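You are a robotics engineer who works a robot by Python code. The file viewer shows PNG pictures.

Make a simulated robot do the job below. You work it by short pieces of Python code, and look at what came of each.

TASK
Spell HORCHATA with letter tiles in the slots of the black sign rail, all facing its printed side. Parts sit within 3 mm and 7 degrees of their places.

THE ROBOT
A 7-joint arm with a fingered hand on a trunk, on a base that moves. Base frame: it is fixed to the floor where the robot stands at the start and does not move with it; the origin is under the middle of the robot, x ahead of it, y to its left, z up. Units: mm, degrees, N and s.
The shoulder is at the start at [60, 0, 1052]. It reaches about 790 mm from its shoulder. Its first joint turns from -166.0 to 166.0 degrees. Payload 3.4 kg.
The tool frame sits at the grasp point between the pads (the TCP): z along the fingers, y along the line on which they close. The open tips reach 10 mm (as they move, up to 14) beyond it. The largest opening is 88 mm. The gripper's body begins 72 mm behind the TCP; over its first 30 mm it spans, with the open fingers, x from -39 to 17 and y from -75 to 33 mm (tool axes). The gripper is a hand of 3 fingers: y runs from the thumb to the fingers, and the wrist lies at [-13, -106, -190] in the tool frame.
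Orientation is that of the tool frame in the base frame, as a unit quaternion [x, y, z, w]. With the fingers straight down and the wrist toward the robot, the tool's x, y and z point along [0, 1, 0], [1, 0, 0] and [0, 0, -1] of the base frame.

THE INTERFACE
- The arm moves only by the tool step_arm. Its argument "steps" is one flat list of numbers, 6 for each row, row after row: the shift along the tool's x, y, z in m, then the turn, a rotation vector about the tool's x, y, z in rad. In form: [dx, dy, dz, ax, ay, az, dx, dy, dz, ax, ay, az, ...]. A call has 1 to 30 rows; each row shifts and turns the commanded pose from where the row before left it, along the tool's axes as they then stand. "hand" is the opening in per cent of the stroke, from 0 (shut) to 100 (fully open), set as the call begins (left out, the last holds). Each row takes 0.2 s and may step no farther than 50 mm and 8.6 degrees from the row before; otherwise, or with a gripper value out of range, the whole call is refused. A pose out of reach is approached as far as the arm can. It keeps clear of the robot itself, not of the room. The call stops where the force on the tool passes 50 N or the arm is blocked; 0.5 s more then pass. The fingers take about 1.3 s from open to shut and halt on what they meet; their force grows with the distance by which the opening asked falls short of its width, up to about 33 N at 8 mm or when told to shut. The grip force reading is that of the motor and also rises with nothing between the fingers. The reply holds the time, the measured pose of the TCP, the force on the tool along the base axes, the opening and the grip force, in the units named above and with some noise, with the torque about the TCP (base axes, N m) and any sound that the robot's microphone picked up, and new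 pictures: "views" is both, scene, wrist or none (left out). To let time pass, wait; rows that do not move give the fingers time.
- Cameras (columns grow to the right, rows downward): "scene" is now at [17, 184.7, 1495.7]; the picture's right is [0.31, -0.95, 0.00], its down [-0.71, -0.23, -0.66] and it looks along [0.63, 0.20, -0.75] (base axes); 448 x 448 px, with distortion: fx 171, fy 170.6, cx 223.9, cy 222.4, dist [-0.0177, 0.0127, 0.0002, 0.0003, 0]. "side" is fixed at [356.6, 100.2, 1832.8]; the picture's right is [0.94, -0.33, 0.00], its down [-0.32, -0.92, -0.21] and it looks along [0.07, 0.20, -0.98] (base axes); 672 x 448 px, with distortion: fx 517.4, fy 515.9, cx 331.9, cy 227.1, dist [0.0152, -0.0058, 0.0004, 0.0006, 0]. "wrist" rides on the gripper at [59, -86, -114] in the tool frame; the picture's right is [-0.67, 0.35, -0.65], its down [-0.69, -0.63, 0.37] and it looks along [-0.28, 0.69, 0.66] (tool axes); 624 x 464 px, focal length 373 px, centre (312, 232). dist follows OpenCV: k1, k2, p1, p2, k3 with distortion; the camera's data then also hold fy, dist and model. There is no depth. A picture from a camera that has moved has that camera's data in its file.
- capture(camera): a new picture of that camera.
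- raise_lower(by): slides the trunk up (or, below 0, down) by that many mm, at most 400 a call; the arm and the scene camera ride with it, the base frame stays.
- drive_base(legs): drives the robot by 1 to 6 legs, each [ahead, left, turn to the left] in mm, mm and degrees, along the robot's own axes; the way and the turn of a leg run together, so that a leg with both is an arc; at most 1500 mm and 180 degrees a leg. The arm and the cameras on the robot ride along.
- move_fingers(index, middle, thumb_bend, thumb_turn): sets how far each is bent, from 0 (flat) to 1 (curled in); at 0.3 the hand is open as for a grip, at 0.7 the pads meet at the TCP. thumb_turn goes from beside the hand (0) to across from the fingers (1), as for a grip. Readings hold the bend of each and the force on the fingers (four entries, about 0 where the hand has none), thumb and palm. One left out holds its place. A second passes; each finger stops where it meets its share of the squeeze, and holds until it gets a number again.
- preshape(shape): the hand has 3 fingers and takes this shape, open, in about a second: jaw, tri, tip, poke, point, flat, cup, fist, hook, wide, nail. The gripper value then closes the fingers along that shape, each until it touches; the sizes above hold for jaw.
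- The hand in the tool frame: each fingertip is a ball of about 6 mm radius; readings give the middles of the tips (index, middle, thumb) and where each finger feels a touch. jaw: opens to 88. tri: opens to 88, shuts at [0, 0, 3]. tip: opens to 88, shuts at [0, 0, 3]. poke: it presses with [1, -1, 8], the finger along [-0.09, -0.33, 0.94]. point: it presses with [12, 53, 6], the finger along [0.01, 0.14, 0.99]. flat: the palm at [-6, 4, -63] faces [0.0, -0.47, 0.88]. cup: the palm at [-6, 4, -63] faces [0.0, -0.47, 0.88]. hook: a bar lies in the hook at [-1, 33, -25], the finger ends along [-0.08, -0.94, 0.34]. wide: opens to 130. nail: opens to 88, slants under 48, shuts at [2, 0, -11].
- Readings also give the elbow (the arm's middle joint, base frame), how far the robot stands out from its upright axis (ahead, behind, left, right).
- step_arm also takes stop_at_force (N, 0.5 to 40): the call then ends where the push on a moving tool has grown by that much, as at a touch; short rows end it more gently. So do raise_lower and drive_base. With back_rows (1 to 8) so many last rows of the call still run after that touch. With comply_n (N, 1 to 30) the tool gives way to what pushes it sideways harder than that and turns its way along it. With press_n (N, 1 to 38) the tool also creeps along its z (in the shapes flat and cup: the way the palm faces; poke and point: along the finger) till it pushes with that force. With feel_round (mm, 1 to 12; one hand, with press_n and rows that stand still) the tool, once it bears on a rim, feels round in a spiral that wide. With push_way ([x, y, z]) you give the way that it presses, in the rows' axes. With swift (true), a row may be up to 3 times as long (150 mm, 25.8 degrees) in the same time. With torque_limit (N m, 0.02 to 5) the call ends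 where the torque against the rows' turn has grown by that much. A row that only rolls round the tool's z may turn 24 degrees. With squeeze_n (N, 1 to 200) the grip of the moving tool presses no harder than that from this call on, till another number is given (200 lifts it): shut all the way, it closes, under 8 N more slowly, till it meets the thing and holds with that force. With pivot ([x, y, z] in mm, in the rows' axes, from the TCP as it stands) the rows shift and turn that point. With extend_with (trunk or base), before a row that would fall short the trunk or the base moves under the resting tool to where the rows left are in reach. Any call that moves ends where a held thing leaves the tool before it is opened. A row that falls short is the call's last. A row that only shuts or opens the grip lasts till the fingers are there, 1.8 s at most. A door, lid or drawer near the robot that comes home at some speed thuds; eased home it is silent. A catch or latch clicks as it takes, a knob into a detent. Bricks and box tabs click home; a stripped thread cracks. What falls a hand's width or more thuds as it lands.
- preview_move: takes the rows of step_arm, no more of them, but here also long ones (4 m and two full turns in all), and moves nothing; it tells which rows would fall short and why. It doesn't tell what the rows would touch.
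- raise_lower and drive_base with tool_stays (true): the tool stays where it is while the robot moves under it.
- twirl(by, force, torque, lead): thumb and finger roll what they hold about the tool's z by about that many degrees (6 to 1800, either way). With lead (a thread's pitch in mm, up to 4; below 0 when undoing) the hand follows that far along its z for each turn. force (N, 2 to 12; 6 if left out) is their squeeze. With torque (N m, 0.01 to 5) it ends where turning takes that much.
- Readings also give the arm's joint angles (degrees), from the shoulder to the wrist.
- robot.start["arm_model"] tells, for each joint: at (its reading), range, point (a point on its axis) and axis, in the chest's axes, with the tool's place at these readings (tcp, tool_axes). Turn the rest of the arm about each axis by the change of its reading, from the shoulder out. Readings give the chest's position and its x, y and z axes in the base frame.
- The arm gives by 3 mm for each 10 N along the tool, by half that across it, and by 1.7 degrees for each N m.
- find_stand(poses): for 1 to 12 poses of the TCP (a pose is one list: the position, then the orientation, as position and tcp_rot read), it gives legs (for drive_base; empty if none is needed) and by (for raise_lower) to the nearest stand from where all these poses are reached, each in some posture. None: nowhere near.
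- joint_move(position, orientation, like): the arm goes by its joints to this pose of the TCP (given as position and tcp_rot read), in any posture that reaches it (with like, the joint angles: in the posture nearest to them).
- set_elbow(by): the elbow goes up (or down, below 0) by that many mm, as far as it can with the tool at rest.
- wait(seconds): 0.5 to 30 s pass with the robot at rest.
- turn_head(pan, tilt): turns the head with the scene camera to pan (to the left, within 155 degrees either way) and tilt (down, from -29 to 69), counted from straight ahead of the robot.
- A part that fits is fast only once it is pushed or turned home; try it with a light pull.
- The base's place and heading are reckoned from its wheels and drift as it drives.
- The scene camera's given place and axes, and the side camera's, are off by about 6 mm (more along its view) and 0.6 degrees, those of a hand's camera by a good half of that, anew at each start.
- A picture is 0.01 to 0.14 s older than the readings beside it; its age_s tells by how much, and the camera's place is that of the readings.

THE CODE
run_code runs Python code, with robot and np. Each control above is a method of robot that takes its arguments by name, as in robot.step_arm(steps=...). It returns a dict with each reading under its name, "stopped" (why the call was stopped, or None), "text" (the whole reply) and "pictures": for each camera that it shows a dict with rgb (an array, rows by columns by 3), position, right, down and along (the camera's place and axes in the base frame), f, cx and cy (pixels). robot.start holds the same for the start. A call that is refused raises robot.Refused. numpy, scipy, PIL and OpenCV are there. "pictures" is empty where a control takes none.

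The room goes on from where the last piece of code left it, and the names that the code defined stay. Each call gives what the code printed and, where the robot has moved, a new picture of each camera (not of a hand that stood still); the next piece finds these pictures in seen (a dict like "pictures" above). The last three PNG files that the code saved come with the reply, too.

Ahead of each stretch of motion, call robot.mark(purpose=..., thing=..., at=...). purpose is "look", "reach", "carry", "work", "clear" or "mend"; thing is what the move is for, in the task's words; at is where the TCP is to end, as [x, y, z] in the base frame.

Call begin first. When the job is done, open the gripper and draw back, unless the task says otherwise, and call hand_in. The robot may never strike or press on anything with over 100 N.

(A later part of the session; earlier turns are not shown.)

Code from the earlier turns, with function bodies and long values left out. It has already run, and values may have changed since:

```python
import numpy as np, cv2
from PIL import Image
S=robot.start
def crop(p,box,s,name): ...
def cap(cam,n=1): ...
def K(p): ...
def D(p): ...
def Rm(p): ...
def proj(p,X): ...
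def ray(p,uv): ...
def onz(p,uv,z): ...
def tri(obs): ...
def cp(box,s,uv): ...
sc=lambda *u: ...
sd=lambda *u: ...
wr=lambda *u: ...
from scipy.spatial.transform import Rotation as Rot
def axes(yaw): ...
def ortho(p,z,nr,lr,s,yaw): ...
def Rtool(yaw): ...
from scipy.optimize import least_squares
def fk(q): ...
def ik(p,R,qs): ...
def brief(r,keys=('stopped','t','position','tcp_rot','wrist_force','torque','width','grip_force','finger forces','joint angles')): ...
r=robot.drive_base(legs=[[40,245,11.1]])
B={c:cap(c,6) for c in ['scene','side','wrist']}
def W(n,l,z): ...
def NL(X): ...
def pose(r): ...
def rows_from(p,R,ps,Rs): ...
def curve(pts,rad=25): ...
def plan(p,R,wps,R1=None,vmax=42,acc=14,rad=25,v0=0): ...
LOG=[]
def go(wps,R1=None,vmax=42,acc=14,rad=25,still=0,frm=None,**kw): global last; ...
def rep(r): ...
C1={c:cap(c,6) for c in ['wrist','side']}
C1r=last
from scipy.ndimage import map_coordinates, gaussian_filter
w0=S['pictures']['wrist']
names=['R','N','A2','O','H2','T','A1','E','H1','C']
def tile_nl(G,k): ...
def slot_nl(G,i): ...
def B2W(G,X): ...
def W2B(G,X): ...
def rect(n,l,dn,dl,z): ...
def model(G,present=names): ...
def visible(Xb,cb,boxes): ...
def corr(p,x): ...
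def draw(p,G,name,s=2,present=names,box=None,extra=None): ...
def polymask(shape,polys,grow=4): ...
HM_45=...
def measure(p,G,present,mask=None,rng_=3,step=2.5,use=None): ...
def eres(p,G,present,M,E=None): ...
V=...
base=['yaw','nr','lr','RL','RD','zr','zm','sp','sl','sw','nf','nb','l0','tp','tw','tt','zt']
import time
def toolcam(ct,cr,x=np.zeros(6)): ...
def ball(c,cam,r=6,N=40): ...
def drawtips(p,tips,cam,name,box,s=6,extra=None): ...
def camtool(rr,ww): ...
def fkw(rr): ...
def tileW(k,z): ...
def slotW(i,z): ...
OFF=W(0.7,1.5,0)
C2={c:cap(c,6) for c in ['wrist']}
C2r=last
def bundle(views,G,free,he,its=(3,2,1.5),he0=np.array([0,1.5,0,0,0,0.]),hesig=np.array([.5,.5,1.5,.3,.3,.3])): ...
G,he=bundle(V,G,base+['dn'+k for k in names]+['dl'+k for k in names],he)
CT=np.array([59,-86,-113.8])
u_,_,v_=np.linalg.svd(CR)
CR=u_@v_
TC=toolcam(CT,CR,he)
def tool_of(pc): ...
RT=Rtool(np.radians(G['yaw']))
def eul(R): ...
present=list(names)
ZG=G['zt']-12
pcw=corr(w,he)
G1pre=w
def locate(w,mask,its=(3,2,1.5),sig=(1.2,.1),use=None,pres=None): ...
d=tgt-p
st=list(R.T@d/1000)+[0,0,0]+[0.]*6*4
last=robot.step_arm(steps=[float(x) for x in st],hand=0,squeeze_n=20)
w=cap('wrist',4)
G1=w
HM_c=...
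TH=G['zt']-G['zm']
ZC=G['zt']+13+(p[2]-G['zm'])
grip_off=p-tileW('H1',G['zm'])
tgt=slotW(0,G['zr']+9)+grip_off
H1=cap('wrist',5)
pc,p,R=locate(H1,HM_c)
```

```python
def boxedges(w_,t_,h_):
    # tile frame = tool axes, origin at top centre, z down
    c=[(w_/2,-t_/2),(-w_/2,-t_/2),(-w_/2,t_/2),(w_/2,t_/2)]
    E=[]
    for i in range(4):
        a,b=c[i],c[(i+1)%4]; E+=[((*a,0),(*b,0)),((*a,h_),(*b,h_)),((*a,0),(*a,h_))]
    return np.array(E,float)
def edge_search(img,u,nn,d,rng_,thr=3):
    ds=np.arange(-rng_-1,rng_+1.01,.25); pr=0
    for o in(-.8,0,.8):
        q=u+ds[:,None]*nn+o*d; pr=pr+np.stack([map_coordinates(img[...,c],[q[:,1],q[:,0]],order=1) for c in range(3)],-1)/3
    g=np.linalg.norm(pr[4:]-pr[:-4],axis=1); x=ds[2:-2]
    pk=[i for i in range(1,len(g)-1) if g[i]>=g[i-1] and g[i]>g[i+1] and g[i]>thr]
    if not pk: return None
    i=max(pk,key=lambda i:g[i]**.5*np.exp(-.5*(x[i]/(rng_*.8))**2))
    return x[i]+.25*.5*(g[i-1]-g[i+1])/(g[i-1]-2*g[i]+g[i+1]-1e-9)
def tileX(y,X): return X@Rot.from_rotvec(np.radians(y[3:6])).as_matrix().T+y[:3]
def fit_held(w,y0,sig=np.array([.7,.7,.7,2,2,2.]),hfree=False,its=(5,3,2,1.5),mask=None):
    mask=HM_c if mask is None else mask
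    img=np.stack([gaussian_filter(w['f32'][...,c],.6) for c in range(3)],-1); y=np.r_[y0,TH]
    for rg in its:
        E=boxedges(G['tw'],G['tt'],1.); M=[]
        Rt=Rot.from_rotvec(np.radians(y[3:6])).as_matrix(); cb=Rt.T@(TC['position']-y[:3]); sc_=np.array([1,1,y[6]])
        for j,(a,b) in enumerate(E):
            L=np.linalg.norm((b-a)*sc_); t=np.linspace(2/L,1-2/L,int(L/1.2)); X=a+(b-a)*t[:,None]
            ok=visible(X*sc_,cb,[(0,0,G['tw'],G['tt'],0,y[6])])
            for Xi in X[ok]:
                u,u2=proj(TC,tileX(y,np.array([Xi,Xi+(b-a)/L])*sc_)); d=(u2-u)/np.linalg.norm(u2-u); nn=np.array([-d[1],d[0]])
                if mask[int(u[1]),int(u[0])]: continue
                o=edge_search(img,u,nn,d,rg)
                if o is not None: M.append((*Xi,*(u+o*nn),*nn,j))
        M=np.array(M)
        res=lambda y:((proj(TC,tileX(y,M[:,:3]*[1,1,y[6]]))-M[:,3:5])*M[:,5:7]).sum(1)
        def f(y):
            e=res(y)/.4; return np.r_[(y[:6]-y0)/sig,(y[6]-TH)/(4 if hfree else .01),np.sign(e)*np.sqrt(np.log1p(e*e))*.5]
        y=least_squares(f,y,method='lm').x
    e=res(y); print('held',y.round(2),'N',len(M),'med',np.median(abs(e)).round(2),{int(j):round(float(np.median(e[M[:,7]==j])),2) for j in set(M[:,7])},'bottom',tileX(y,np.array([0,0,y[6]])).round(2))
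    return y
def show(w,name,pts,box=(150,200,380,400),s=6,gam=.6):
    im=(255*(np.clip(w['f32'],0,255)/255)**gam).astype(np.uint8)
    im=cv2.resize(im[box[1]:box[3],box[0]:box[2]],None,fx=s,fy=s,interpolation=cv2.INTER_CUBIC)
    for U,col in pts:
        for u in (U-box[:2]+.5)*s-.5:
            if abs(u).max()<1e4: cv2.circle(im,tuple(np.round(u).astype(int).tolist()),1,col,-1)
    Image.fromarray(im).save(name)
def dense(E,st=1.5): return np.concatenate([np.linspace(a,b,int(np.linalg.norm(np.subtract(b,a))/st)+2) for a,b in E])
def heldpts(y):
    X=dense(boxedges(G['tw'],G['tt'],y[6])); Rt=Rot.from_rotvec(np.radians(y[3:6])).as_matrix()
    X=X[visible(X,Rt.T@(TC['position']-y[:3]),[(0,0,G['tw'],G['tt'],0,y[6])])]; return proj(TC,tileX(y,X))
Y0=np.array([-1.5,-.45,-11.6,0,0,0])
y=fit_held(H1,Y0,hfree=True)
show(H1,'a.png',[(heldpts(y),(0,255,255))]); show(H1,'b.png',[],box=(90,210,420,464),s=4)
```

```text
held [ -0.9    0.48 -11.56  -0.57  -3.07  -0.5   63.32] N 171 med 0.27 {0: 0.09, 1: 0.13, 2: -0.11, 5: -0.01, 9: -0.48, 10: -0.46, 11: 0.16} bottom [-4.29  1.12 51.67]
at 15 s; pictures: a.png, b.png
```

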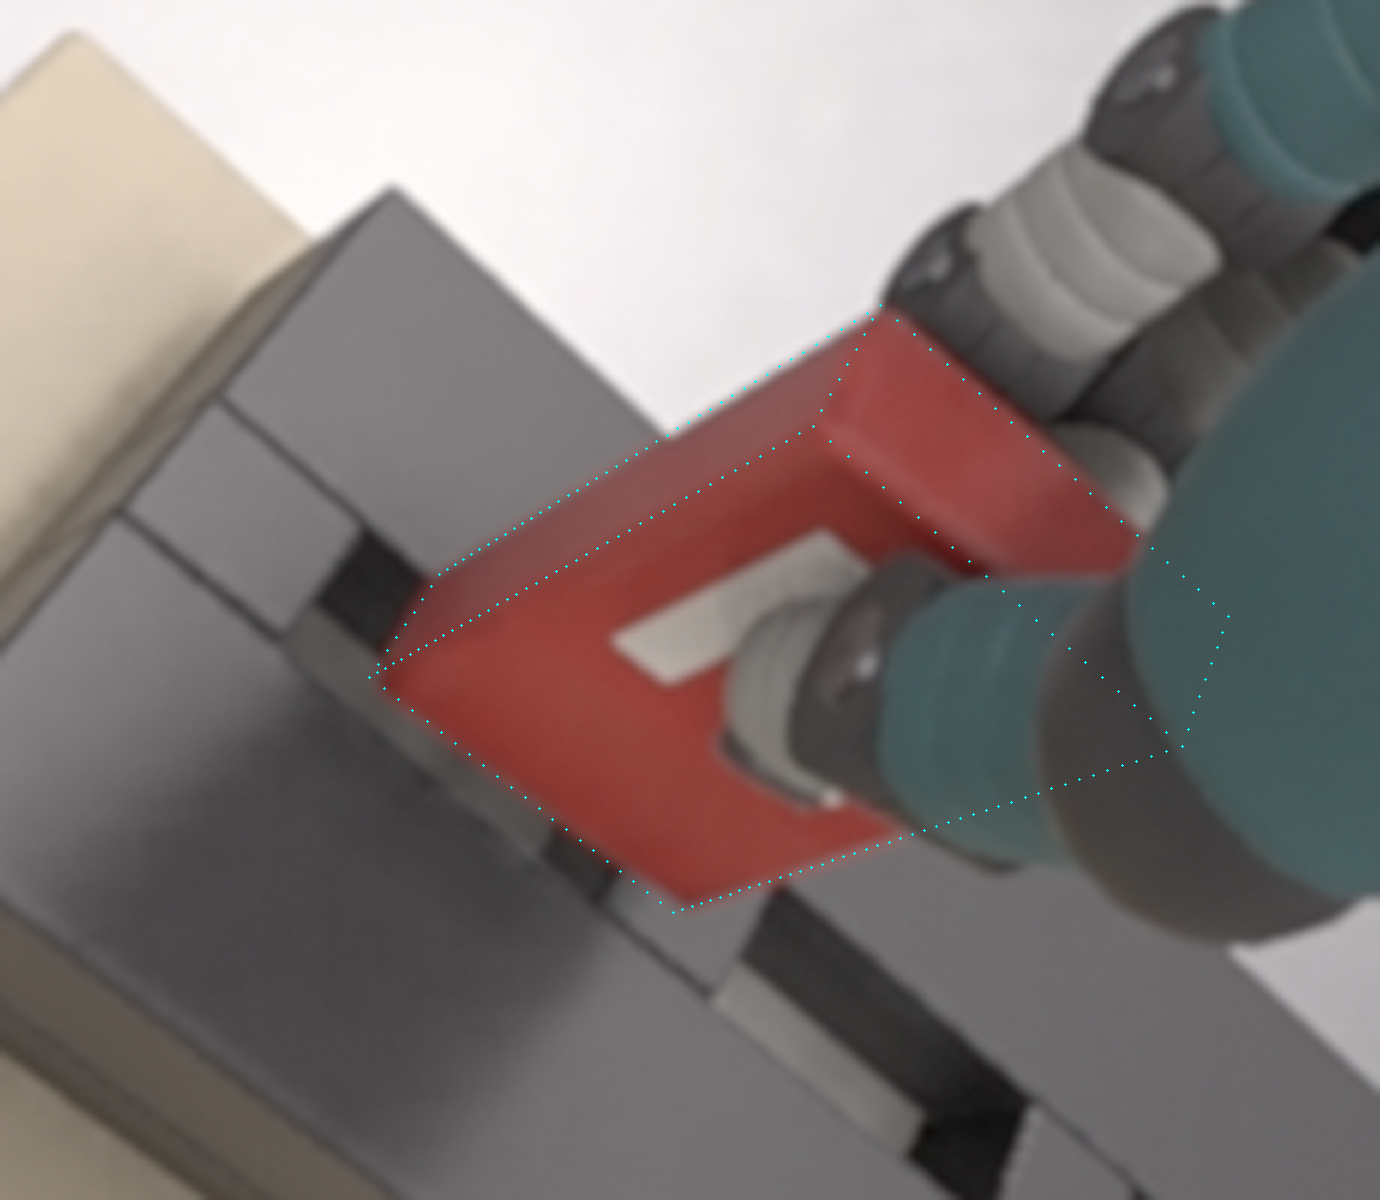

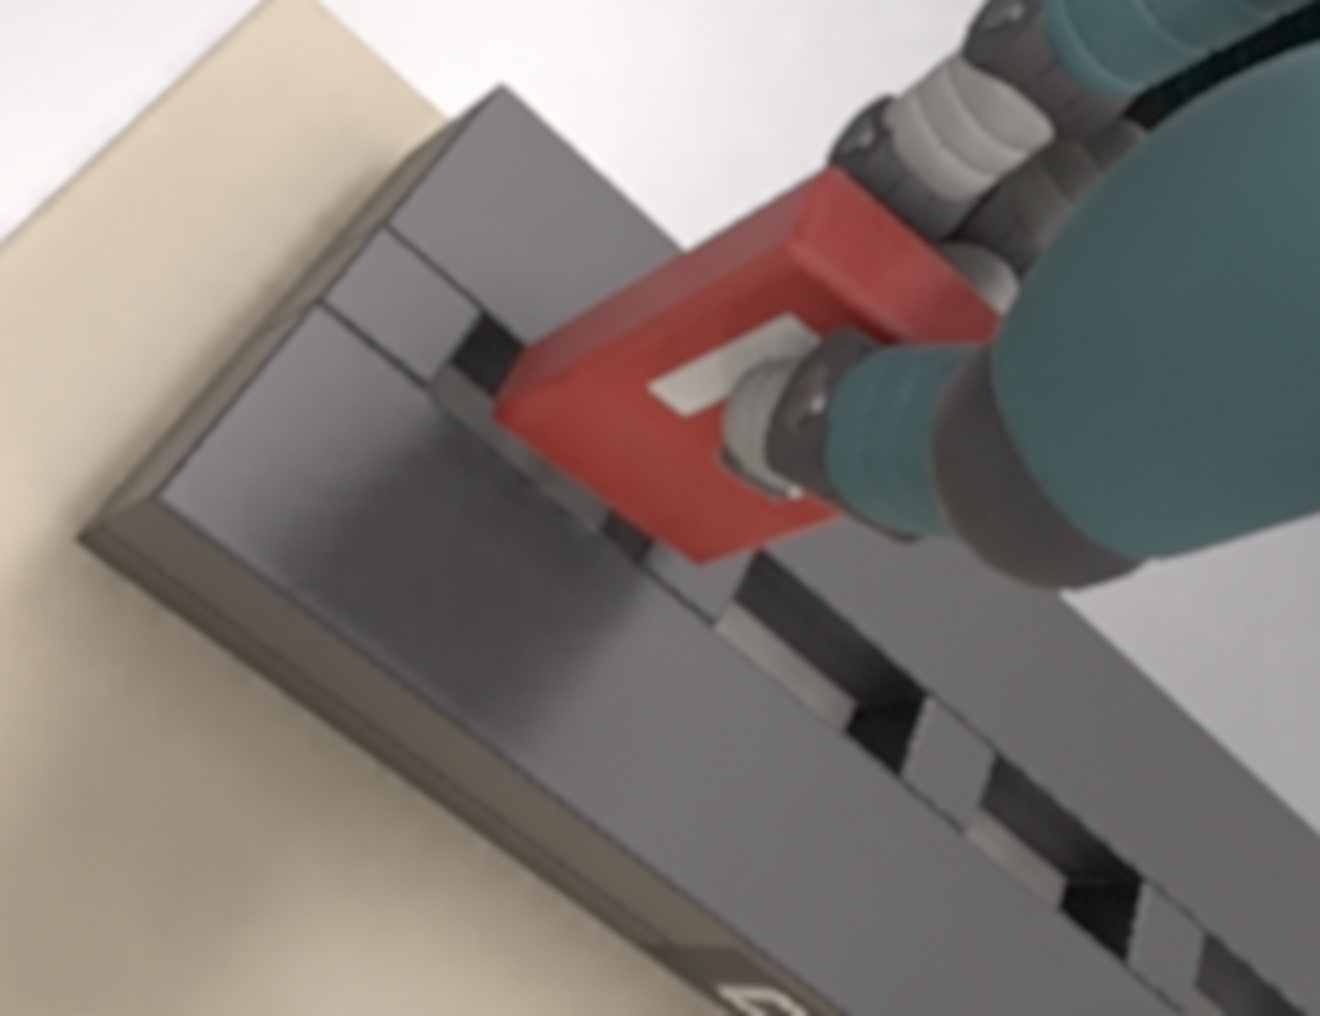

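```python
def t3(views_uv):
    X,e=tri(views_uv); return W2B(G,X).round(1),e
pC1=corr(V[3]['p'],V[3]['x']+he); pC2=corr(V[4]['p'],V[4]['x']+he); pG1=locate(G1pre,HM_45)[0]; pH1=locate(H1,HM_c)[0]
# holder of E: outer bottom front-left corner, outer top front-left corner
print(t3([(pC1,np.array([409,572])/2),(pC2,np.array([106,385])/4+[10,130]),(pG1,np.array([93,378])/2)]))
print(t3([(pC1,np.array([486,636])/2),(pC2,np.array([412,626])/4+[10,130]),(pG1,np.array([266,520])/2)]))
print(t3([(pC1,np.array([495,457])/2),(pC2,np.array([533,78])/4+[10,130]),(pG1,np.array([329,220])/2)]))
# rail's bottom corner and slot floor in the close view
for nm,uv in [('rail bottom FL',(79,538)),('floor s1 back-right',(850,705)),('floor s1',(742,600)),('top s1 BL',(762,550)),('top s1 FL',(715,622)),('top s1 BR',(928,695)),('top s1 FR',(901,775))]:
    u=cp((90,210),4,uv); print(nm,[W2B(G,onz(pH1,u,z)[0]).round(1).tolist() for z in ((865,870) if 'rail' in nm else (880,885) if 'floor' in nm else (G['zr'],))])
print(slot_nl(G,1),G['nr']-G['RD']/2,G['lr']+G['RL']/2)
show(G1pre,'a.png',[],box=(30,80,230,280),s=6,gam=.9)
```

```text
locate N 670 med 0.25 x [-0.61  0.76 -0.93  0.11 -0.   -0.06] tool [475.85 182.15 917.81] [0.17 0.1  0.07]
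locate N 242 med 0.48 x [ 0.49 -0.13  1.37  0.05  0.02 -0.04] tool [673.94 431.9  955.37] [ 0.06 -0.04  0.12]
(array([463.9, 279.1, 873.1]), [array([-0.3,  0.2]), array([0.4, 0.6]), array([ 0.3, -1.2])])
(array([463.1, 237.1, 875. ]), [array([-0.4,  0.7]), array([-0.2, -0.3]), array([ 1.2, -1. ])])
(array([537.4, 279.2, 873.3]), [array([-0.2,  0.2]), array([ 0.4, -0.5]), array([-0.1,  0. ])])
rail bottom FL [[642.1, 466.7, 865.0], [640.7, 467.3, 870.0]]
floor s1 back-right [[681.5, 364.9, 880.0], [678.9, 368.2, 885.0]]
floor s1 [[683.3, 389.5, 880.0], [680.7, 392.1, 885.0]]
top s1 BL [[681.3, 399.8, 898.3]]
top s1 FL [[669.1, 401.4, 898.3]]
top s1 BR [[681.0, 365.4, 898.3]]
top s1 FR [[669.1, 365.0, 898.3]]
(np.float64(674.0883846659001), np.float64(382.89978940219237)) 639.6452661827483 467.09713753685884
at 15 s; pictures: a.png
```

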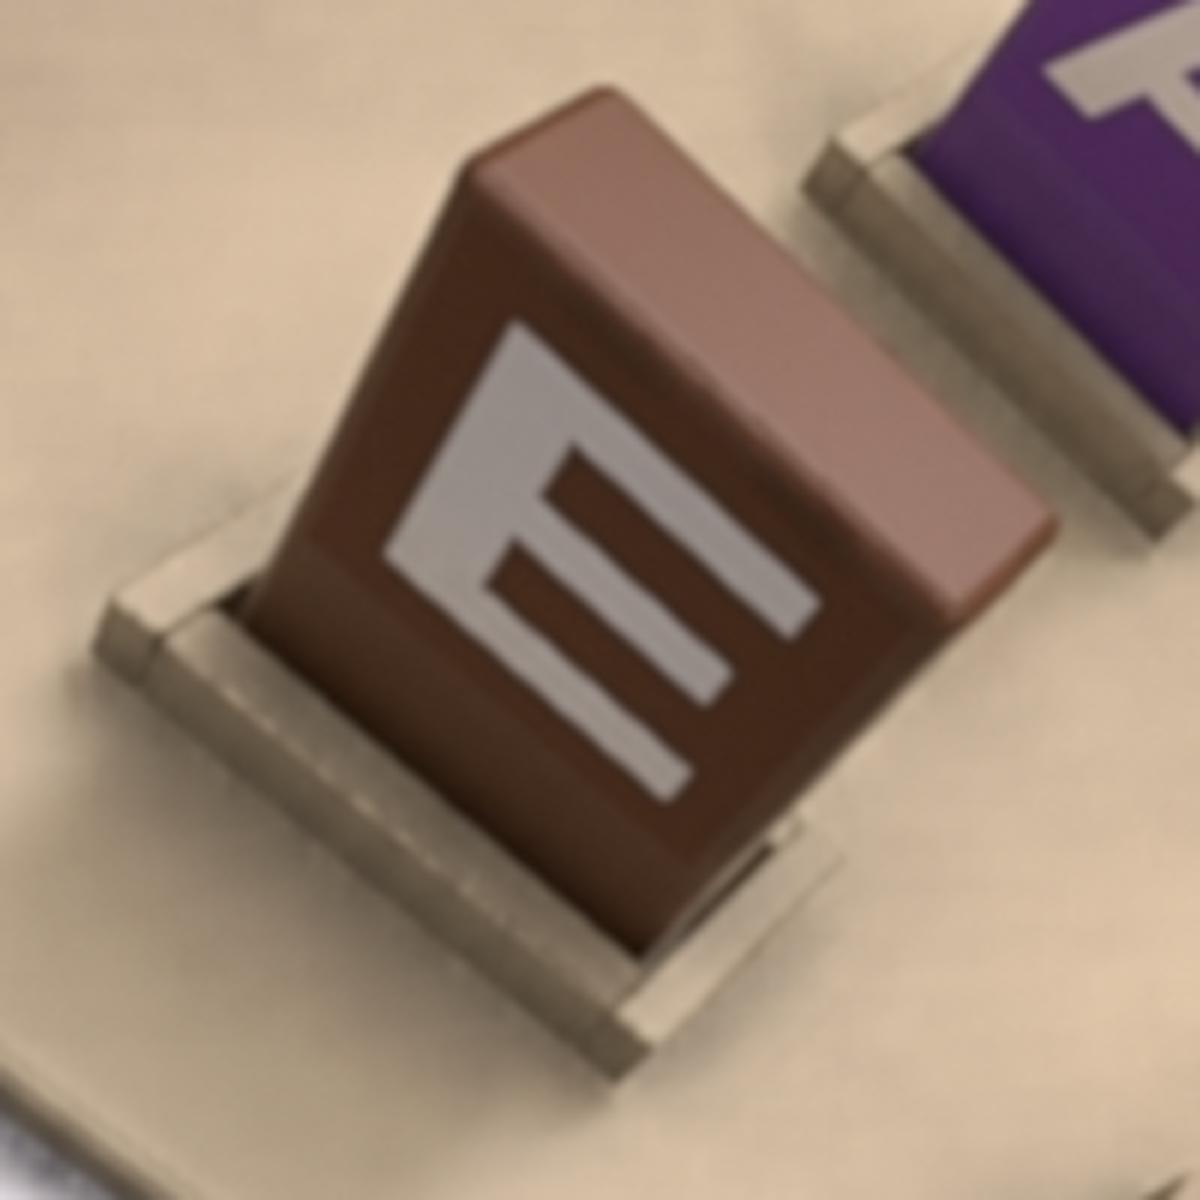

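```python
ZU=np.array([0,0,1.]); SN=[np.array(v,float) for v in[(-1,0,0),(0,-1,0),(1,0,0),(0,1,0)]]
def model2(G,pres,seated={}):
    E=[];N=[];r=[];tags=[];bx=[]
    def add(e,n1,n2,rr,t): E.append(e);N.append((n1,n2));r.append(rr);tags.append(t)
    for i,e in enumerate(rect(G['nr']+G['dR'],G['lr'],G['RD'],G['RL'],G['zr'])): add(e,SN[i],ZU,G['rr'],'rail')
    for i,e in enumerate(rect(G['nr']+G['dR'],G['lr'],G['RD'],G['RL'],G['zm'])): add(e,SN[i],-ZU,G['rr'],'railb')
    bx.append((G['nr']+G['dR'],G['lr'],G['RD'],G['RL'],G['zm'],G['zr']))
    for s in range(8):
        for i,e in enumerate(rect(*slot_nl(G,s),G['sw'],G['sl'],G['zr'])): add(e,-SN[i],ZU,G['rr'],'s%d'%s)
    for k in names:
        n,l=tile_nl(G,k); n-=G['dn'+k]; l-=G['dl'+k]
        for i,e in enumerate(rect(n,l,G['ht'],G['hw'],G['zm'])): add(e,SN[i],-ZU,G['rr'],'hb')
        for i,e in enumerate(rect(n,l,G['ht'],G['hw'],G['hz'])):
            if i==0: add(e,SN[i],ZU,G['rr'],'ht')
        bx.append((n,l,G['ht'],G['hw'],G['zm'],G['hz']))
        if k in pres:
            n,l=tile_nl(G,k)
            for i,e in enumerate(rect(n,l,G['tt'],G['tw'],G['zt'])):
                add(e,SN[i],ZU,G['tr'],k); add((e[0],(e[0][0],e[0][1],G['hz']+2)),SN[i],SN[i-1],G['tr'],k)
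            bx.append((n,l,G['tt'],G['tw'],G['zm'],G['zt']))
    for s,zt in seated.items(): bx.append((*slot_nl(G,s),G['tt']+4,G['tw']+4,G['zr']-1,zt+2))
    return dict(E=np.array(E,float),N=np.array(N),r=np.array(r),tags=tags,bx=np.array(bx))
def rounded(m,j,t,cb):
    a,b=m['E'][j,0],m['E'][j,1]; X=a+(b-a)*t[:,None]; n1,n2=m['N'][j,0],m['N'][j,1]; r=m['r'][j][:,None]
    v=cb-X; v/=np.linalg.norm(v,axis=1,keepdims=True); c1,c2=(n1*v).sum(1),(n2*v).sum(1)
    s=np.cross(b-a,v); s/=np.linalg.norm(s,axis=1,keepdims=True); s*=np.sign((s*(n1+n2)).sum(1))[:,None]
    crease=(c1>0)&(c2>0); vis=(c1>0)|(c2>0); graze=crease&(np.minimum(c1,c2)<.12)
    return X-r*(n1+n2)+r*np.where((crease&~graze)[:,None],(n1+n2)/2**.5,s),X,crease,vis&~graze
def gimg(w): 
    if 'g' not in w: w['g']=np.stack([gaussian_filter(w['f32'][...,c],.6) for c in range(3)],-1)
    return w['g']
def measure2(img,prj,cb,m,mask,rg,step=2.5,use=None,end=1.5):
    J=[];T=[]
    for j,(a,b) in enumerate(m['E']):
        if use is not None and not use(m['tags'][j]): continue
        L=np.linalg.norm(b-a); u=prj(np.array([a,b,(a+b)/2])); Lp=np.nan_to_num(np.linalg.norm(u[1]-u[0]),nan=600)
        if Lp<4: continue
        e=min(.4,max(2.2/Lp,end/L)); n=int(np.clip(Lp*(1-2*e)/step,2,150)); J+=[j]*n; T+=list(np.linspace(e,1-e,n))
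    J=np.array(J);T=np.array(T); Xr,X,cre,ok=rounded(m,J,T,cb); ok&=visible(X,cb,m['bx'])
    u=prj(Xr); H,Wd=img.shape[:2]; ok&=(u[:,0]>5)&(u[:,0]<Wd-5)&(u[:,1]>5)&(u[:,1]<H-5)
    J,T,Xr,cre,u=J[ok],T[ok],Xr[ok],cre[ok],u[ok]
    if mask is not None:
        ok=~mask[u[:,1].astype(int),u[:,0].astype(int)]; J,T,Xr,cre,u=J[ok],T[ok],Xr[ok],cre[ok],u[ok]
    dd=m['E'][J,1]-m['E'][J,0]; d=prj(Xr+dd/np.linalg.norm(dd,axis=1,keepdims=True))-u; d/=np.linalg.norm(d,axis=1,keepdims=True); nn=np.c_[-d[:,1],d[:,0]]
    ds=np.arange(-rg-1,rg+1.01,.25); pr=0
    for o in(-.8,0,.8):
        q=u[:,None]+ds[None,:,None]*nn[:,None]+o*d[:,None]; pr=pr+np.stack([map_coordinates(img[...,c],[q[...,1],q[...,0]],order=1) for c in range(3)],-1)/3
    gv=pr[:,4:]-pr[:,:-4]; g=np.linalg.norm(gv,axis=2); x=ds[2:-2]
    pk=np.zeros_like(g,bool); pk[:,1:-1]=(g[:,1:-1]>=g[:,:-2])&(g[:,1:-1]>g[:,2:])&(g[:,1:-1]>3)
    i=np.argmax(pk*g**.5*np.exp(-.5*(x/(rg*.8))**2),1).clip(1,len(x)-2); k=np.arange(len(g)); ok=pk[k,i]
    off=x[i]+.125*(g[k,i-1]-g[k,i+1])/(g[k,i-1]-2*g[k,i]+g[k,i+1]-1e-9)
    lo=pr[k,i].sum(1);hi=pr[k,i+4].sum(1)
    return np.c_[J,T,u+off[:,None]*nn,nn,np.tanh(3*(hi-lo)/(hi+lo+1)),np.where(cre,.6,1.)][ok]
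def prjB(p,G):
    def f(X):
        Xw=B2W(G,X); u=proj(p,Xw); u[(Xw-p['position'])@p['along']<30]=np.nan; return u
    return f
def res2(prj,cb,m,M,bias): 
    X=rounded(m,M[:,0].astype(int),M[:,1],cb)[0]; return ((prj(X)-M[:,2:4])*M[:,4:6]).sum(1)+bias*M[:,6]
def rob(e,M,s=.35): e=np.nan_to_num(e)/s*M[:,7]; return np.sign(e)*np.sqrt(np.log1p(e*e))*.5
def bundle2(views,G,free,he,its=(2.5,1.5),he0=np.array([0,1.3,0,0,0,0.]),hesig=np.array([.5,.5,1.5,.3,.3,.3])):
    G=dict(G)
    for rg in its:
        for v in views:
            pc=corr(v['p'],v['x']+(he if v['w'] else 0)); v['M']=measure2(gimg(v['p']),prjB(pc,G),W2B(G,pc['position']),model2(G,v['present'],v.get('seated',{})),v.get('mask'),rg)
        x0=np.r_[[G[k] for k in free],he,np.concatenate([v['x'] for v in views])]; nf=len(free); cache={}
        def ev(x,i):
            v=views[i]; key=(i,x[:nf+6].tobytes(),x[nf+6+6*i:nf+12+6*i].tobytes())
            if key not in cache:
                g=dict(G); g.update(zip(free,x[:nf])); mk=(tuple(v['present']),x[:nf].tobytes())
                if mk not in cache: cache[mk]=model2(g,v['present'])
                pc=corr(v['p'],x[nf+6+6*i:nf+12+6*i]+(x[nf:nf+6] if v['w'] else 0))
                cache[key]=res2(prjB(pc,g),W2B(g,pc['position']),cache[mk],v['M'],g['bw'] if v['w'] else g['bs'])
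            return cache[key]
        def f(x):
            r=[(x[nf:nf+6]-he0)/hesig,[x[i]/.2 for i,k in enumerate(free) if k[:2] in('dn','dl')]]
            for i,v in enumerate(views): r+=[x[nf+6+6*i:nf+12+6*i]/np.repeat(v['sig'],3),rob(ev(x,i),v['M'])]
            return np.concatenate(r)
        s=least_squares(f,x0,method='trf',x_scale='jac',max_nfev=14); x=s.x; G.update(zip(free,x[:nf])); he=x[nf:nf+6]
        for i,v in enumerate(views): v['x']=x[nf+6+6*i:nf+12+6*i]
    for i,v in enumerate(views): print(v['name'],len(v['M']),'med',np.nanmedian(abs(ev(x,i))).round(2),v['x'].round(2))
    print('he',he.round(2)); print({k:round(float(G[k]),2) for k in free})
    return G,he
G.update(dR=0.,rr=.4,tr=1.,hw=42.5,ht=22.,hz=879.,zm=872.,sw=12.3,bw=0.,bs=0.,tw=33.3,tt=11.4)
HM_t=HM_c|polymask((464,624),[[(297,249),(220,294),(209,314),(264,354),(300,340),(345,290)]],4)
V.append(dict(name='wH1',p=H1,w=1,x=np.zeros(6),sig=(.7,.07),present=list(present),mask=HM_t))
for v in V[3:]: v['sig']=(.7,.07)
free2=base+['dR','rr','tr','hw','ht','hz','bw','bs']
t0=time.time(); G,he=bundle2(V,G,free2,he); print(time.time()-t0)
```

```text
side 660 med 0.17 [-10.23   7.4    4.75  -0.37  -0.58   0.18]
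wA 847 med 0.1 [1.38 1.33 0.51 0.11 0.07 0.03]
wB 63 med 0.12 [ 0.96 -0.03  0.33  0.03 -0.09 -0.  ]
wC1 1156 med 0.1 [-0.13  0.21 -0.34  0.03 -0.01  0.01]
wC2 1162 med 0.14 [ 0.33 -0.53  0.29 -0.04  0.02  0.04]
wG1 1121 med 0.15 [-0.13  0.48 -0.81  0.05  0.03  0.  ]
wH1 325 med 0.18 [-0.54 -0.32  0.73 -0.05  0.02 -0.05]
he [0.04 1.25 0.23 0.26 0.23 0.18]
{'yaw': 11.39, 'nr': 675.97, 'lr': 259.92, 'RL': 415.56, 'RD': 69.19, 'zr': 898.55, 'zm': 869.6, 'sp': 49.89, 'sl': 36.4, 'sw': 13.75, 'nf': 476.51, 'nb': 551.24, 'l0': 259.84, 'tp': 79.62, 'tw': 33.48, 'tt': 11.0, 'zt': 928.58, 'dR': -0.12, 'rr': -0.48, 'tr': 0.3, 'hw': 39.27, 'ht': 21.91, 'hz': 877.65, 'bw': -0.95, 'bs': 0.03}
13.439699411392212
at 15 s; pictures: none, as the robot has not moved
```

```python
GAM=2.2
def gimg(w):
    if w.get('gam')!=GAM:
        w['g']=np.stack([gaussian_filter((w['f32'][...,c]/255.)**GAM,.6) for c in range(3)],-1); w['gam']=GAM
    return w['g']
def measure2(img,prj,cb,m,mask,rg,step=2.5,use=None,end=1.5):
    J=[];T=[]
    for j,(a,b) in enumerate(m['E']):
        if use is not None and not use(m['tags'][j]): continue
        L=np.linalg.norm(b-a); u=prj(np.array([a,b,(a+b)/2])); Lp=np.nan_to_num(np.linalg.norm(u[1]-u[0]),nan=600)
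        if Lp<4: continue
        e=min(.4,max(2.2/Lp,end/L)); n=int(np.clip(Lp*(1-2*e)/step,2,200)); J+=[j]*n; T+=list(np.linspace(e,1-e,n))
    J=np.array(J);T=np.array(T); Xr,X,cre,ok=rounded(m,J,T,cb); ok&=visible(X,cb,m['bx'])
    u=prj(Xr); H,Wd=img.shape[:2]; ok&=(u[:,0]>5)&(u[:,0]<Wd-5)&(u[:,1]>5)&(u[:,1]<H-5)
    J,T,Xr,cre,u=J[ok],T[ok],Xr[ok],cre[ok],u[ok]
    if mask is not None:
        ok=~mask[u[:,1].astype(int),u[:,0].astype(int)]; J,T,Xr,cre,u=J[ok],T[ok],Xr[ok],cre[ok],u[ok]
    dd=m['E'][J,1]-m['E'][J,0]; d=prj(Xr+dd/np.linalg.norm(dd,axis=1,keepdims=True))-u; d/=np.linalg.norm(d,axis=1,keepdims=True); nn=np.c_[-d[:,1],d[:,0]]
    ds=np.arange(-rg-1,rg+1.01,.25); pr=0
    for o in(-.8,0,.8):
        q=u[:,None]+ds[None,:,None]*nn[:,None]+o*d[:,None]; pr=pr+np.stack([map_coordinates(img[...,c],[q[...,1],q[...,0]],order=1) for c in range(3)],-1)/3
    pg=255*np.maximum(pr,0)**(1/GAM); gg=np.linalg.norm(pg[:,4:]-pg[:,:-4],axis=2)
    g=np.linalg.norm(pr[:,4:]-pr[:,:-4],axis=2); x=ds[2:-2]
    pk=np.zeros_like(g,bool); pk[:,1:-1]=(g[:,1:-1]>=g[:,:-2])&(g[:,1:-1]>g[:,2:])&(gg[:,1:-1]>3)
    i=np.argmax(pk*gg**.5*np.exp(-.5*(x/(rg*.8))**2),1).clip(1,len(x)-2); k=np.arange(len(g)); ok=pk[k,i]
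    off=x[i]+.125*(g[k,i-1]-g[k,i+1])/(g[k,i-1]-2*g[k,i]+g[k,i+1]-1e-12)
    lo=pg[k,i].sum(1);hi=pg[k,i+4].sum(1)
    return np.c_[J,T,u+off[:,None]*nn,nn,np.tanh(3*(hi-lo)/(hi+lo+1)),np.where(cre,.6,1.)][ok]
def modelpts(pc,m,prj=None,cb=None,st=1.5):
    J=np.concatenate([[j]*(int(np.linalg.norm(b-a)/st)+2) for j,(a,b) in enumerate(m['E'])]); T=np.concatenate([np.linspace(0,1,int(np.linalg.norm(b-a)/st)+2) for a,b in m['E']])
    cb=W2B(G,pc['position']) if cb is None else cb; Xr,X,cre,ok=rounded(m,J,T,cb); ok&=visible(X,cb,m['bx']); u=(prj or prjB(pc,G))(Xr[ok]); return u[np.isfinite(u).all(1)]
G.update(rr=.3,tr=.8,hw=42.,ht=22.,hz=878.,zm=871.,sw=13.,sl=35.7,bw=0.,bs=0.)
G,he=bundle2(V,G,free2,he,its=(3,2,1.5))
for v,nm,box,s in [(V[5],'a.png',(30,20,330,360),4),(V[6],'b.png',(90,210,420,464),4)]:
    pc=corr(v['p'],v['x']+he); show(v['p'],nm,[(modelpts(pc,model2(G,v['present'])),(255,255,0))],box=box,s=s,gam=.8)
```

```text
side 659 med 0.17 [-8.7   5.26  3.1  -0.25 -0.49  0.17]
wA 846 med 0.09 [1.39 1.45 0.41 0.11 0.07 0.03]
wB 62 med 0.11 [ 0.96  0.01  0.36  0.04 -0.09 -0.  ]
wC1 1149 med 0.11 [-0.23  0.27 -0.36  0.02 -0.02  0.01]
wC2 1228 med 0.15 [ 0.35 -0.59  0.24 -0.03  0.02  0.04]
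wG1 1160 med 0.17 [-0.18  0.48 -0.76  0.04  0.02  0.  ]
wH1 368 med 0.15 [-0.43 -0.33  0.73 -0.04  0.02 -0.04]
he [0.03 1.26 0.24 0.23 0.22 0.18]
{'yaw': 11.4, 'nr': 676.06, 'lr': 260.01, 'RL': 415.2, 'RD': 68.88, 'zr': 898.45, 'zm': 869.9, 'sp': 49.87, 'sl': 36.75, 'sw': 14.12, 'nf': 476.6, 'nb': 551.35, 'l0': 259.93, 'tp': 79.65, 'tw': 33.52, 'tt': 10.9, 'zt': 928.59, 'dR': -0.17, 'rr': -1.18, 'tr': 0.23, 'hw': 39.22, 'ht': 21.72, 'hz': 877.57, 'bw': -0.32, 'bs': 0.41}
at 15 s; pictures: a.png, b.png
```

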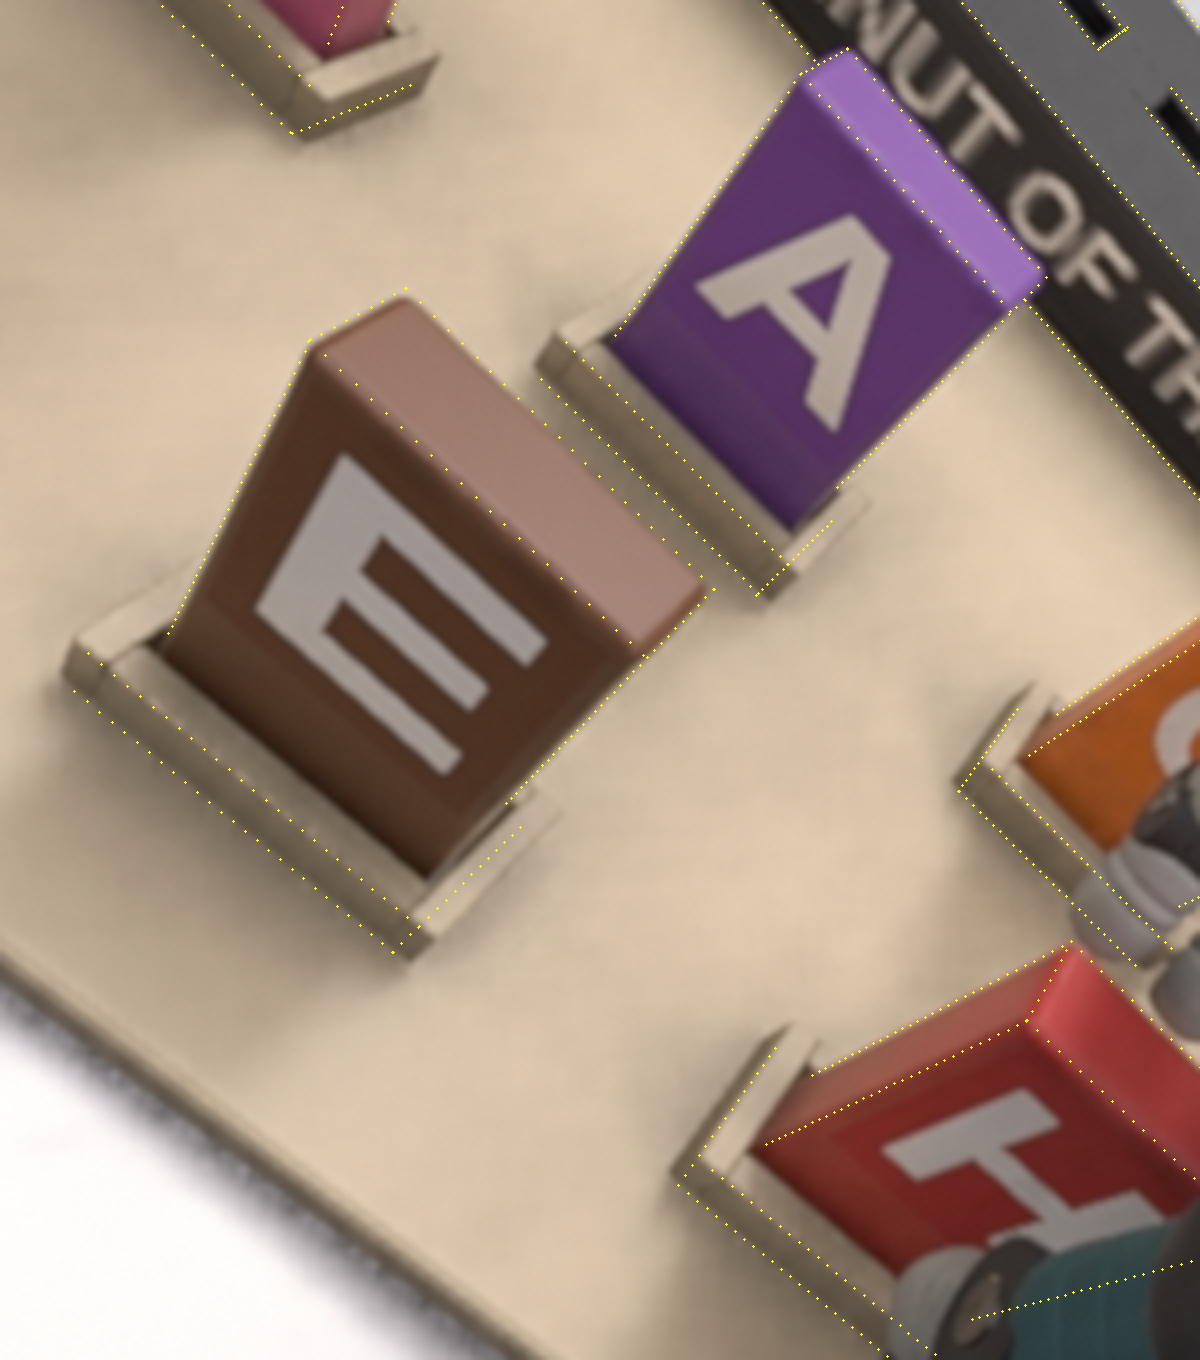

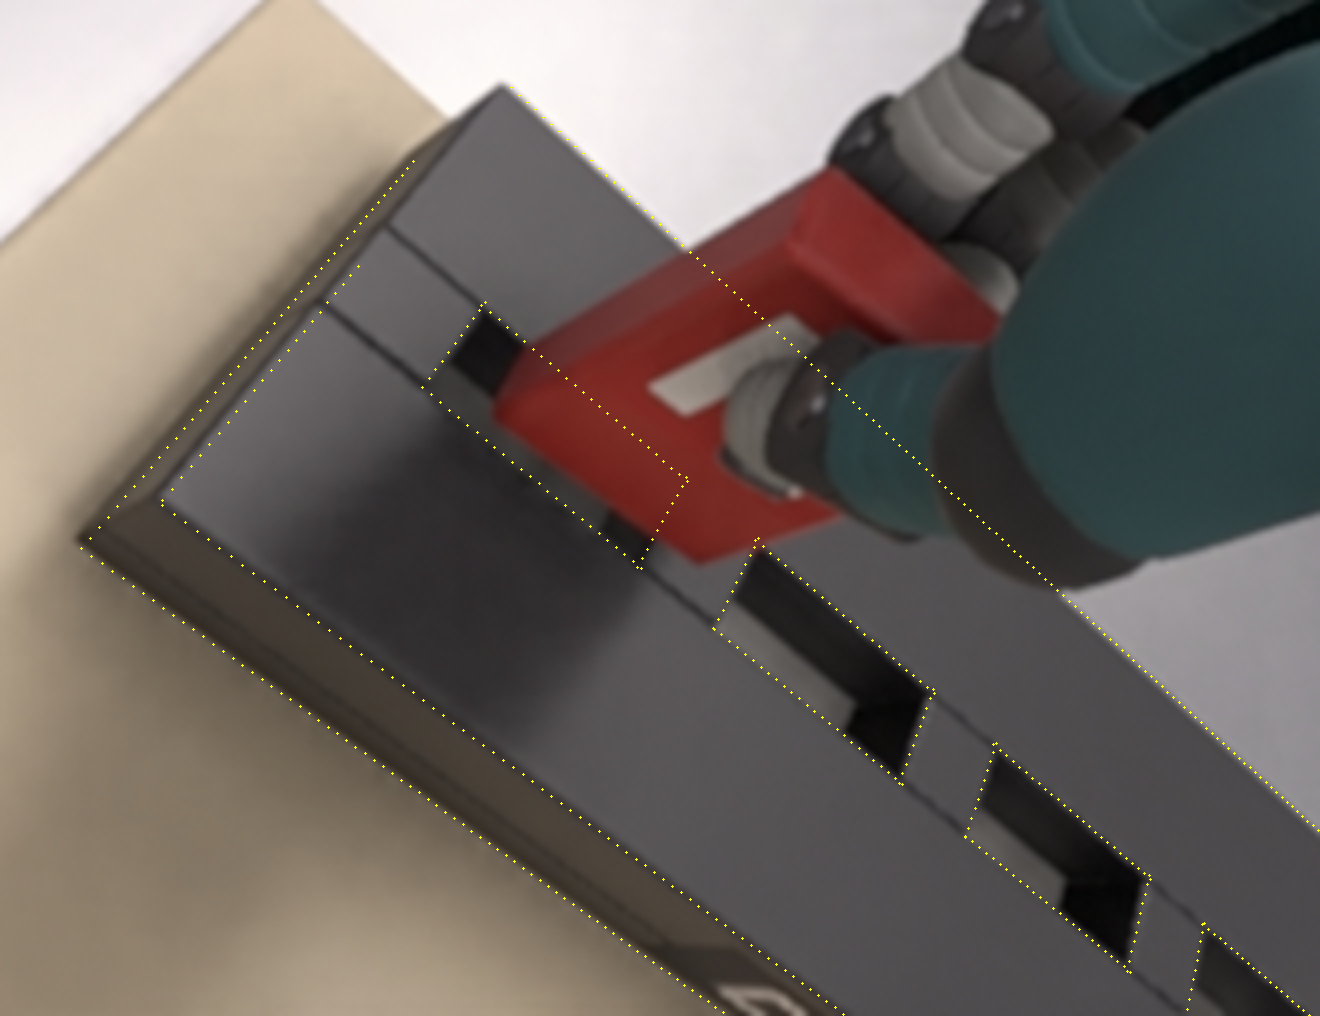

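```python
def model2(G,pres,seated={}):
    E=[];N=[];r=[];tags=[];bx=[]
    def add(e,n1,n2,rr,t): E.append(e);N.append((n1,n2));r.append(rr);tags.append(t)
    for i,e in enumerate(rect(G['nr']+G['dR'],G['lr'],G['RD'],G['RL'],G['zr'])): add(e,SN[i],ZU,G['rr'],'rail')
    for i,e in enumerate(rect(G['nr']+G['dR'],G['lr'],G['RD']+G['eb'],G['RL']+G['eb'],G['zm'])): add(e,SN[i],-ZU,G['rr'],'railb')
    bx.append((G['nr']+G['dR'],G['lr'],G['RD']-1,G['RL']-1,G['zm'],G['zr']))
    for s in range(8):
        for i,e in enumerate(rect(*slot_nl(G,s),G['sw'],G['sl'],G['zr'])): add(e,-SN[i],ZU,G['rr'],'s%d'%s)
    for k in names:
        n,l=tile_nl(G,k); n-=G['dn'+k]; l-=G['dl'+k]
        for i,e in enumerate(rect(n,l,G['ht'],G['hw'],G['zh0'])): add(e,SN[i],-ZU,G['rr'],'hb')
        for i,e in enumerate(rect(n,l,G['ht'],G['hw'],G['hz'])):
            if i==0: add(e,SN[i],ZU,G['rr'],'ht')
        bx.append((n,l,G['ht'],G['hw'],G['zh0'],G['hz']))
        if k in pres:
            n,l=tile_nl(G,k)
            for i,e in enumerate(rect(n,l,G['tt'],G['tw'],G['zt'])):
                add(e,SN[i],ZU,G['tr'],k); add((e[0],(e[0][0],e[0][1],G['hz']+2)),SN[i],SN[i-1],G['tr'],k)
            bx.append((n,l,G['tt'],G['tw'],G['zm'],G['zt']))
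    for s,zt in seated.items(): bx.append((*slot_nl(G,s),G['tt']+4,G['tw']+4,G['zr']-1,zt+2))
    return dict(E=np.array(E,float),N=np.array(N),r=np.array(r),tags=tags,bx=np.array(bx))
G.update(rr=.3,tr=.8,hw=43.,ht=21.,hz=879.,zm=871.,zh0=873.,sw=13.,sl=35.7,bw=-.2,bs=0.,eb=0.)
free2=base+['dR','tr','hw','ht','hz','bw','bs','zh0','eb']
G,he=bundle2(V,G,free2,he,its=(3,2,1.5))
TC=toolcam(CT,CR,he)
def heldmodel(h):
    E=[];N=[]
    for i,e in enumerate(rect(0,0,G['tw'],G['tt'],0)):
        b=tuple((q[0],q[1],h) for q in e)
        E+=[e,b,(e[0],b[0])]; N+=[(SN[i],-ZU),(SN[i],ZU),(SN[i],SN[i-1])]
    return dict(E=np.array(E,float),N=np.array(N),r=np.full(12,G['tr']),tags=['t']*12,bx=np.array([(0,0,G['tw'],G['tt'],0,h)]))
def heldcam(y): return (lambda X:proj(TC,tileX(y,X))),Rot.from_rotvec(np.radians(y[3:6])).as_matrix().T@(TC['position']-y[:3])
def fit_held(w,y0,h,hs=.01,sig=np.array([.8,.6,.7,2.5,2.5,2.5]),its=(5,3,2,1.5),mask=None,ystart=None):
    y=np.r_[y0 if ystart is None else ystart[:6],h]
    for rg in its:
        M=measure2(gimg(w),*heldcam(y),heldmodel(y[6]),HM_c if mask is None else mask,rg,step=1.8,end=2)
        res=lambda y:res2(*heldcam(y),heldmodel(y[6]),M,G['bw'])
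        s=least_squares(lambda y:np.r_[(y[:6]-y0)/sig,(y[6]-h)/hs,rob(res(y),M)],y,method='lm'); y=s.x
    e=res(y); print('held',y.round(2),'N',len(M),'cost',round(s.cost,1),'med',np.median(abs(e)).round(2),{int(j):round(float(np.median(e[M[:,0]==j])),2) for j in set(M[:,0])},'bottom',tileX(y,np.array([0,0,y[6]])).round(2))
    return y
def locate(w,mask,its=(3,2,1.5),sig=(1.,.08),use=None,pres=None):
    m=model2(G,present if pres is None else pres,seated); x=np.zeros(6)
    for rg in its:
        pc=corr(w,x+he); M=measure2(gimg(w),prjB(pc,G),W2B(G,pc['position']),m,mask,rg,use=use)
        def res(x):
            pc=corr(w,x+he); return res2(prjB(pc,G),W2B(G,pc['position']),m,M,G['bw'])
        x=least_squares(lambda x:np.r_[x/np.repeat(sig,3),rob(res(x),M)],x,method='lm').x
    pc=corr(w,x+he); p,R=tool_of(pc)
    print('locate N',len(M),'med',np.nanmedian(abs(res(x))).round(2),'x',x.round(2),'tool',W2B(G,p).round(2),eul(R).round(2))
    return pc,p,R
seated={}; RT=Rtool(np.radians(G['yaw']))
pc,p,R=locate(G1,HM_c); Y0=np.r_[R.T@(tileW('H1',G['zt'])-p),0,0,0]; print(Y0)
TH=G['zt']-G['zh0']
for h in (TH-1,TH,TH+2,TH+4): y=fit_held(H1,Y0,h)
y=fit_held(H1,Y0,TH,hs=4); y=fit_held(H1,Y0,TH)
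pc,p,R=locate(H1,HM_t)
show(H1,'a.png',[(modelpts(None,heldmodel(y[6]),*heldcam(y)),(0,255,255)),(modelpts(pc,model2(G,present)),(255,255,0))])
v=V[5];pc5=corr(v['p'],v['x']+he); show(v['p'],'b.png',[(modelpts(pc5,model2(G,v['present'])),(255,255,0))],box=(30,20,330,360),s=4,gam=.8)
```

```text
side 676 med 0.18 [-12.15   8.29   6.66  -0.4   -0.67   0.07]
wA 846 med 0.1 [1.28 0.73 1.38 0.09 0.06 0.03]
wB 63 med 0.14 [ 0.7  -0.18 -0.05 -0.02 -0.11 -0.04]
wC1 1038 med 0.13 [-0.12  0.32  0.31  0.   -0.02  0.  ]
wC2 1133 med 0.14 [ 0.26 -0.41  0.32 -0.02  0.02  0.04]
wG1 1108 med 0.16 [-0.1   0.52 -0.81  0.08  0.04  0.  ]
wH1 335 med 0.09 [-0.37 -0.49  0.18 -0.03  0.02 -0.02]
he [0.04 1.24 0.21 0.4  0.23 0.11]
{'yaw': 11.26, 'nr': 675.4, 'lr': 259.19, 'RL': 415.71, 'RD': 69.37, 'zr': 898.36, 'zm': 869.23, 'sp': 49.81, 'sl': 36.17, 'sw': 13.46, 'nf': 476.03, 'nb': 550.3, 'l0': 259.19, 'tp': 79.39, 'tw': 33.43, 'tt': 10.76, 'zt': 928.77, 'dR': 0.07, 'tr': 0.07, 'hw': 41.63, 'ht': 23.31, 'hz': 879.05, 'bw': -0.49, 'bs': 0.08, 'zh0': 874.97, 'eb': 1.32}
locate N 1087 med 0.17 x [ 1.16  0.   -0.5   0.08  0.02  0.  ] tool [476.05 181.   916.85] [0.16 0.11 0.03]
[ -1.2107365   -0.24053412 -11.91688805   0.           0.
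   0.        ]
held [ -0.25   0.11 -12.     4.62  -0.8   -3.04  52.8 ] N 147 cost 15.1 med 0.2 {3: -0.33, 4: -0.01, 5: -0.06, 6: 0.59, 7: 0.09, 8: -1.17, 11: 0.06} bottom [-1.1  -4.12 40.63]
held [ -0.31   0.26 -11.92   4.09  -1.05  -3.01  53.8 ] N 152 cost 16.9 med 0.21 {3: -0.31, 4: 0.03, 5: -1.7, 6: 0.6, 7: -0.01, 8: -1.04, 11: 0.07} bottom [-1.4  -3.55 41.74]
held [ -0.39   0.48 -11.84   3.04  -1.53  -2.92  55.8 ] N 161 cost 18.7 med 0.22 {3: -0.28, 4: 0.03, 5: -1.22, 6: 0.57, 7: -0.14, 8: -0.94, 11: 0.1} bottom [-1.96 -2.44 43.86]
held [ -0.44   0.63 -11.85   2.05  -1.97  -2.89  57.8 ] N 161 cost 16.5 med 0.23 {3: -0.26, 4: 0.03, 5: -0.68, 6: 0.54, 7: -0.32, 8: -0.94, 11: 0.07} bottom [-2.48 -1.39 45.88]
held [ -0.39   0.55 -12.13   0.57  -2.68  -2.36  60.74] N 159 cost 14.4 med 0.22 {3: -0.26, 4: 0.04, 5: -0.12, 6: 0.42, 7: -0.37, 8: -0.64, 11: 0.04} bottom [-3.24 -0.   48.54]
held [ -0.31   0.26 -11.92   4.09  -1.05  -3.01  53.8 ] N 152 cost 16.9 med 0.21 {3: -0.31, 4: 0.03, 5: -1.7, 6: 0.6, 7: -0.01, 8: -1.04, 11: 0.07} bottom [-1.4  -3.55 41.74]
locate N 355 med 0.09 x [ 0.45  0.66  0.96  0.   -0.03  0.01] tool [673.18 431.52 955.46] [ 0.   -0.1   0.06]
at 15 s; pictures: a.png, b.png
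```

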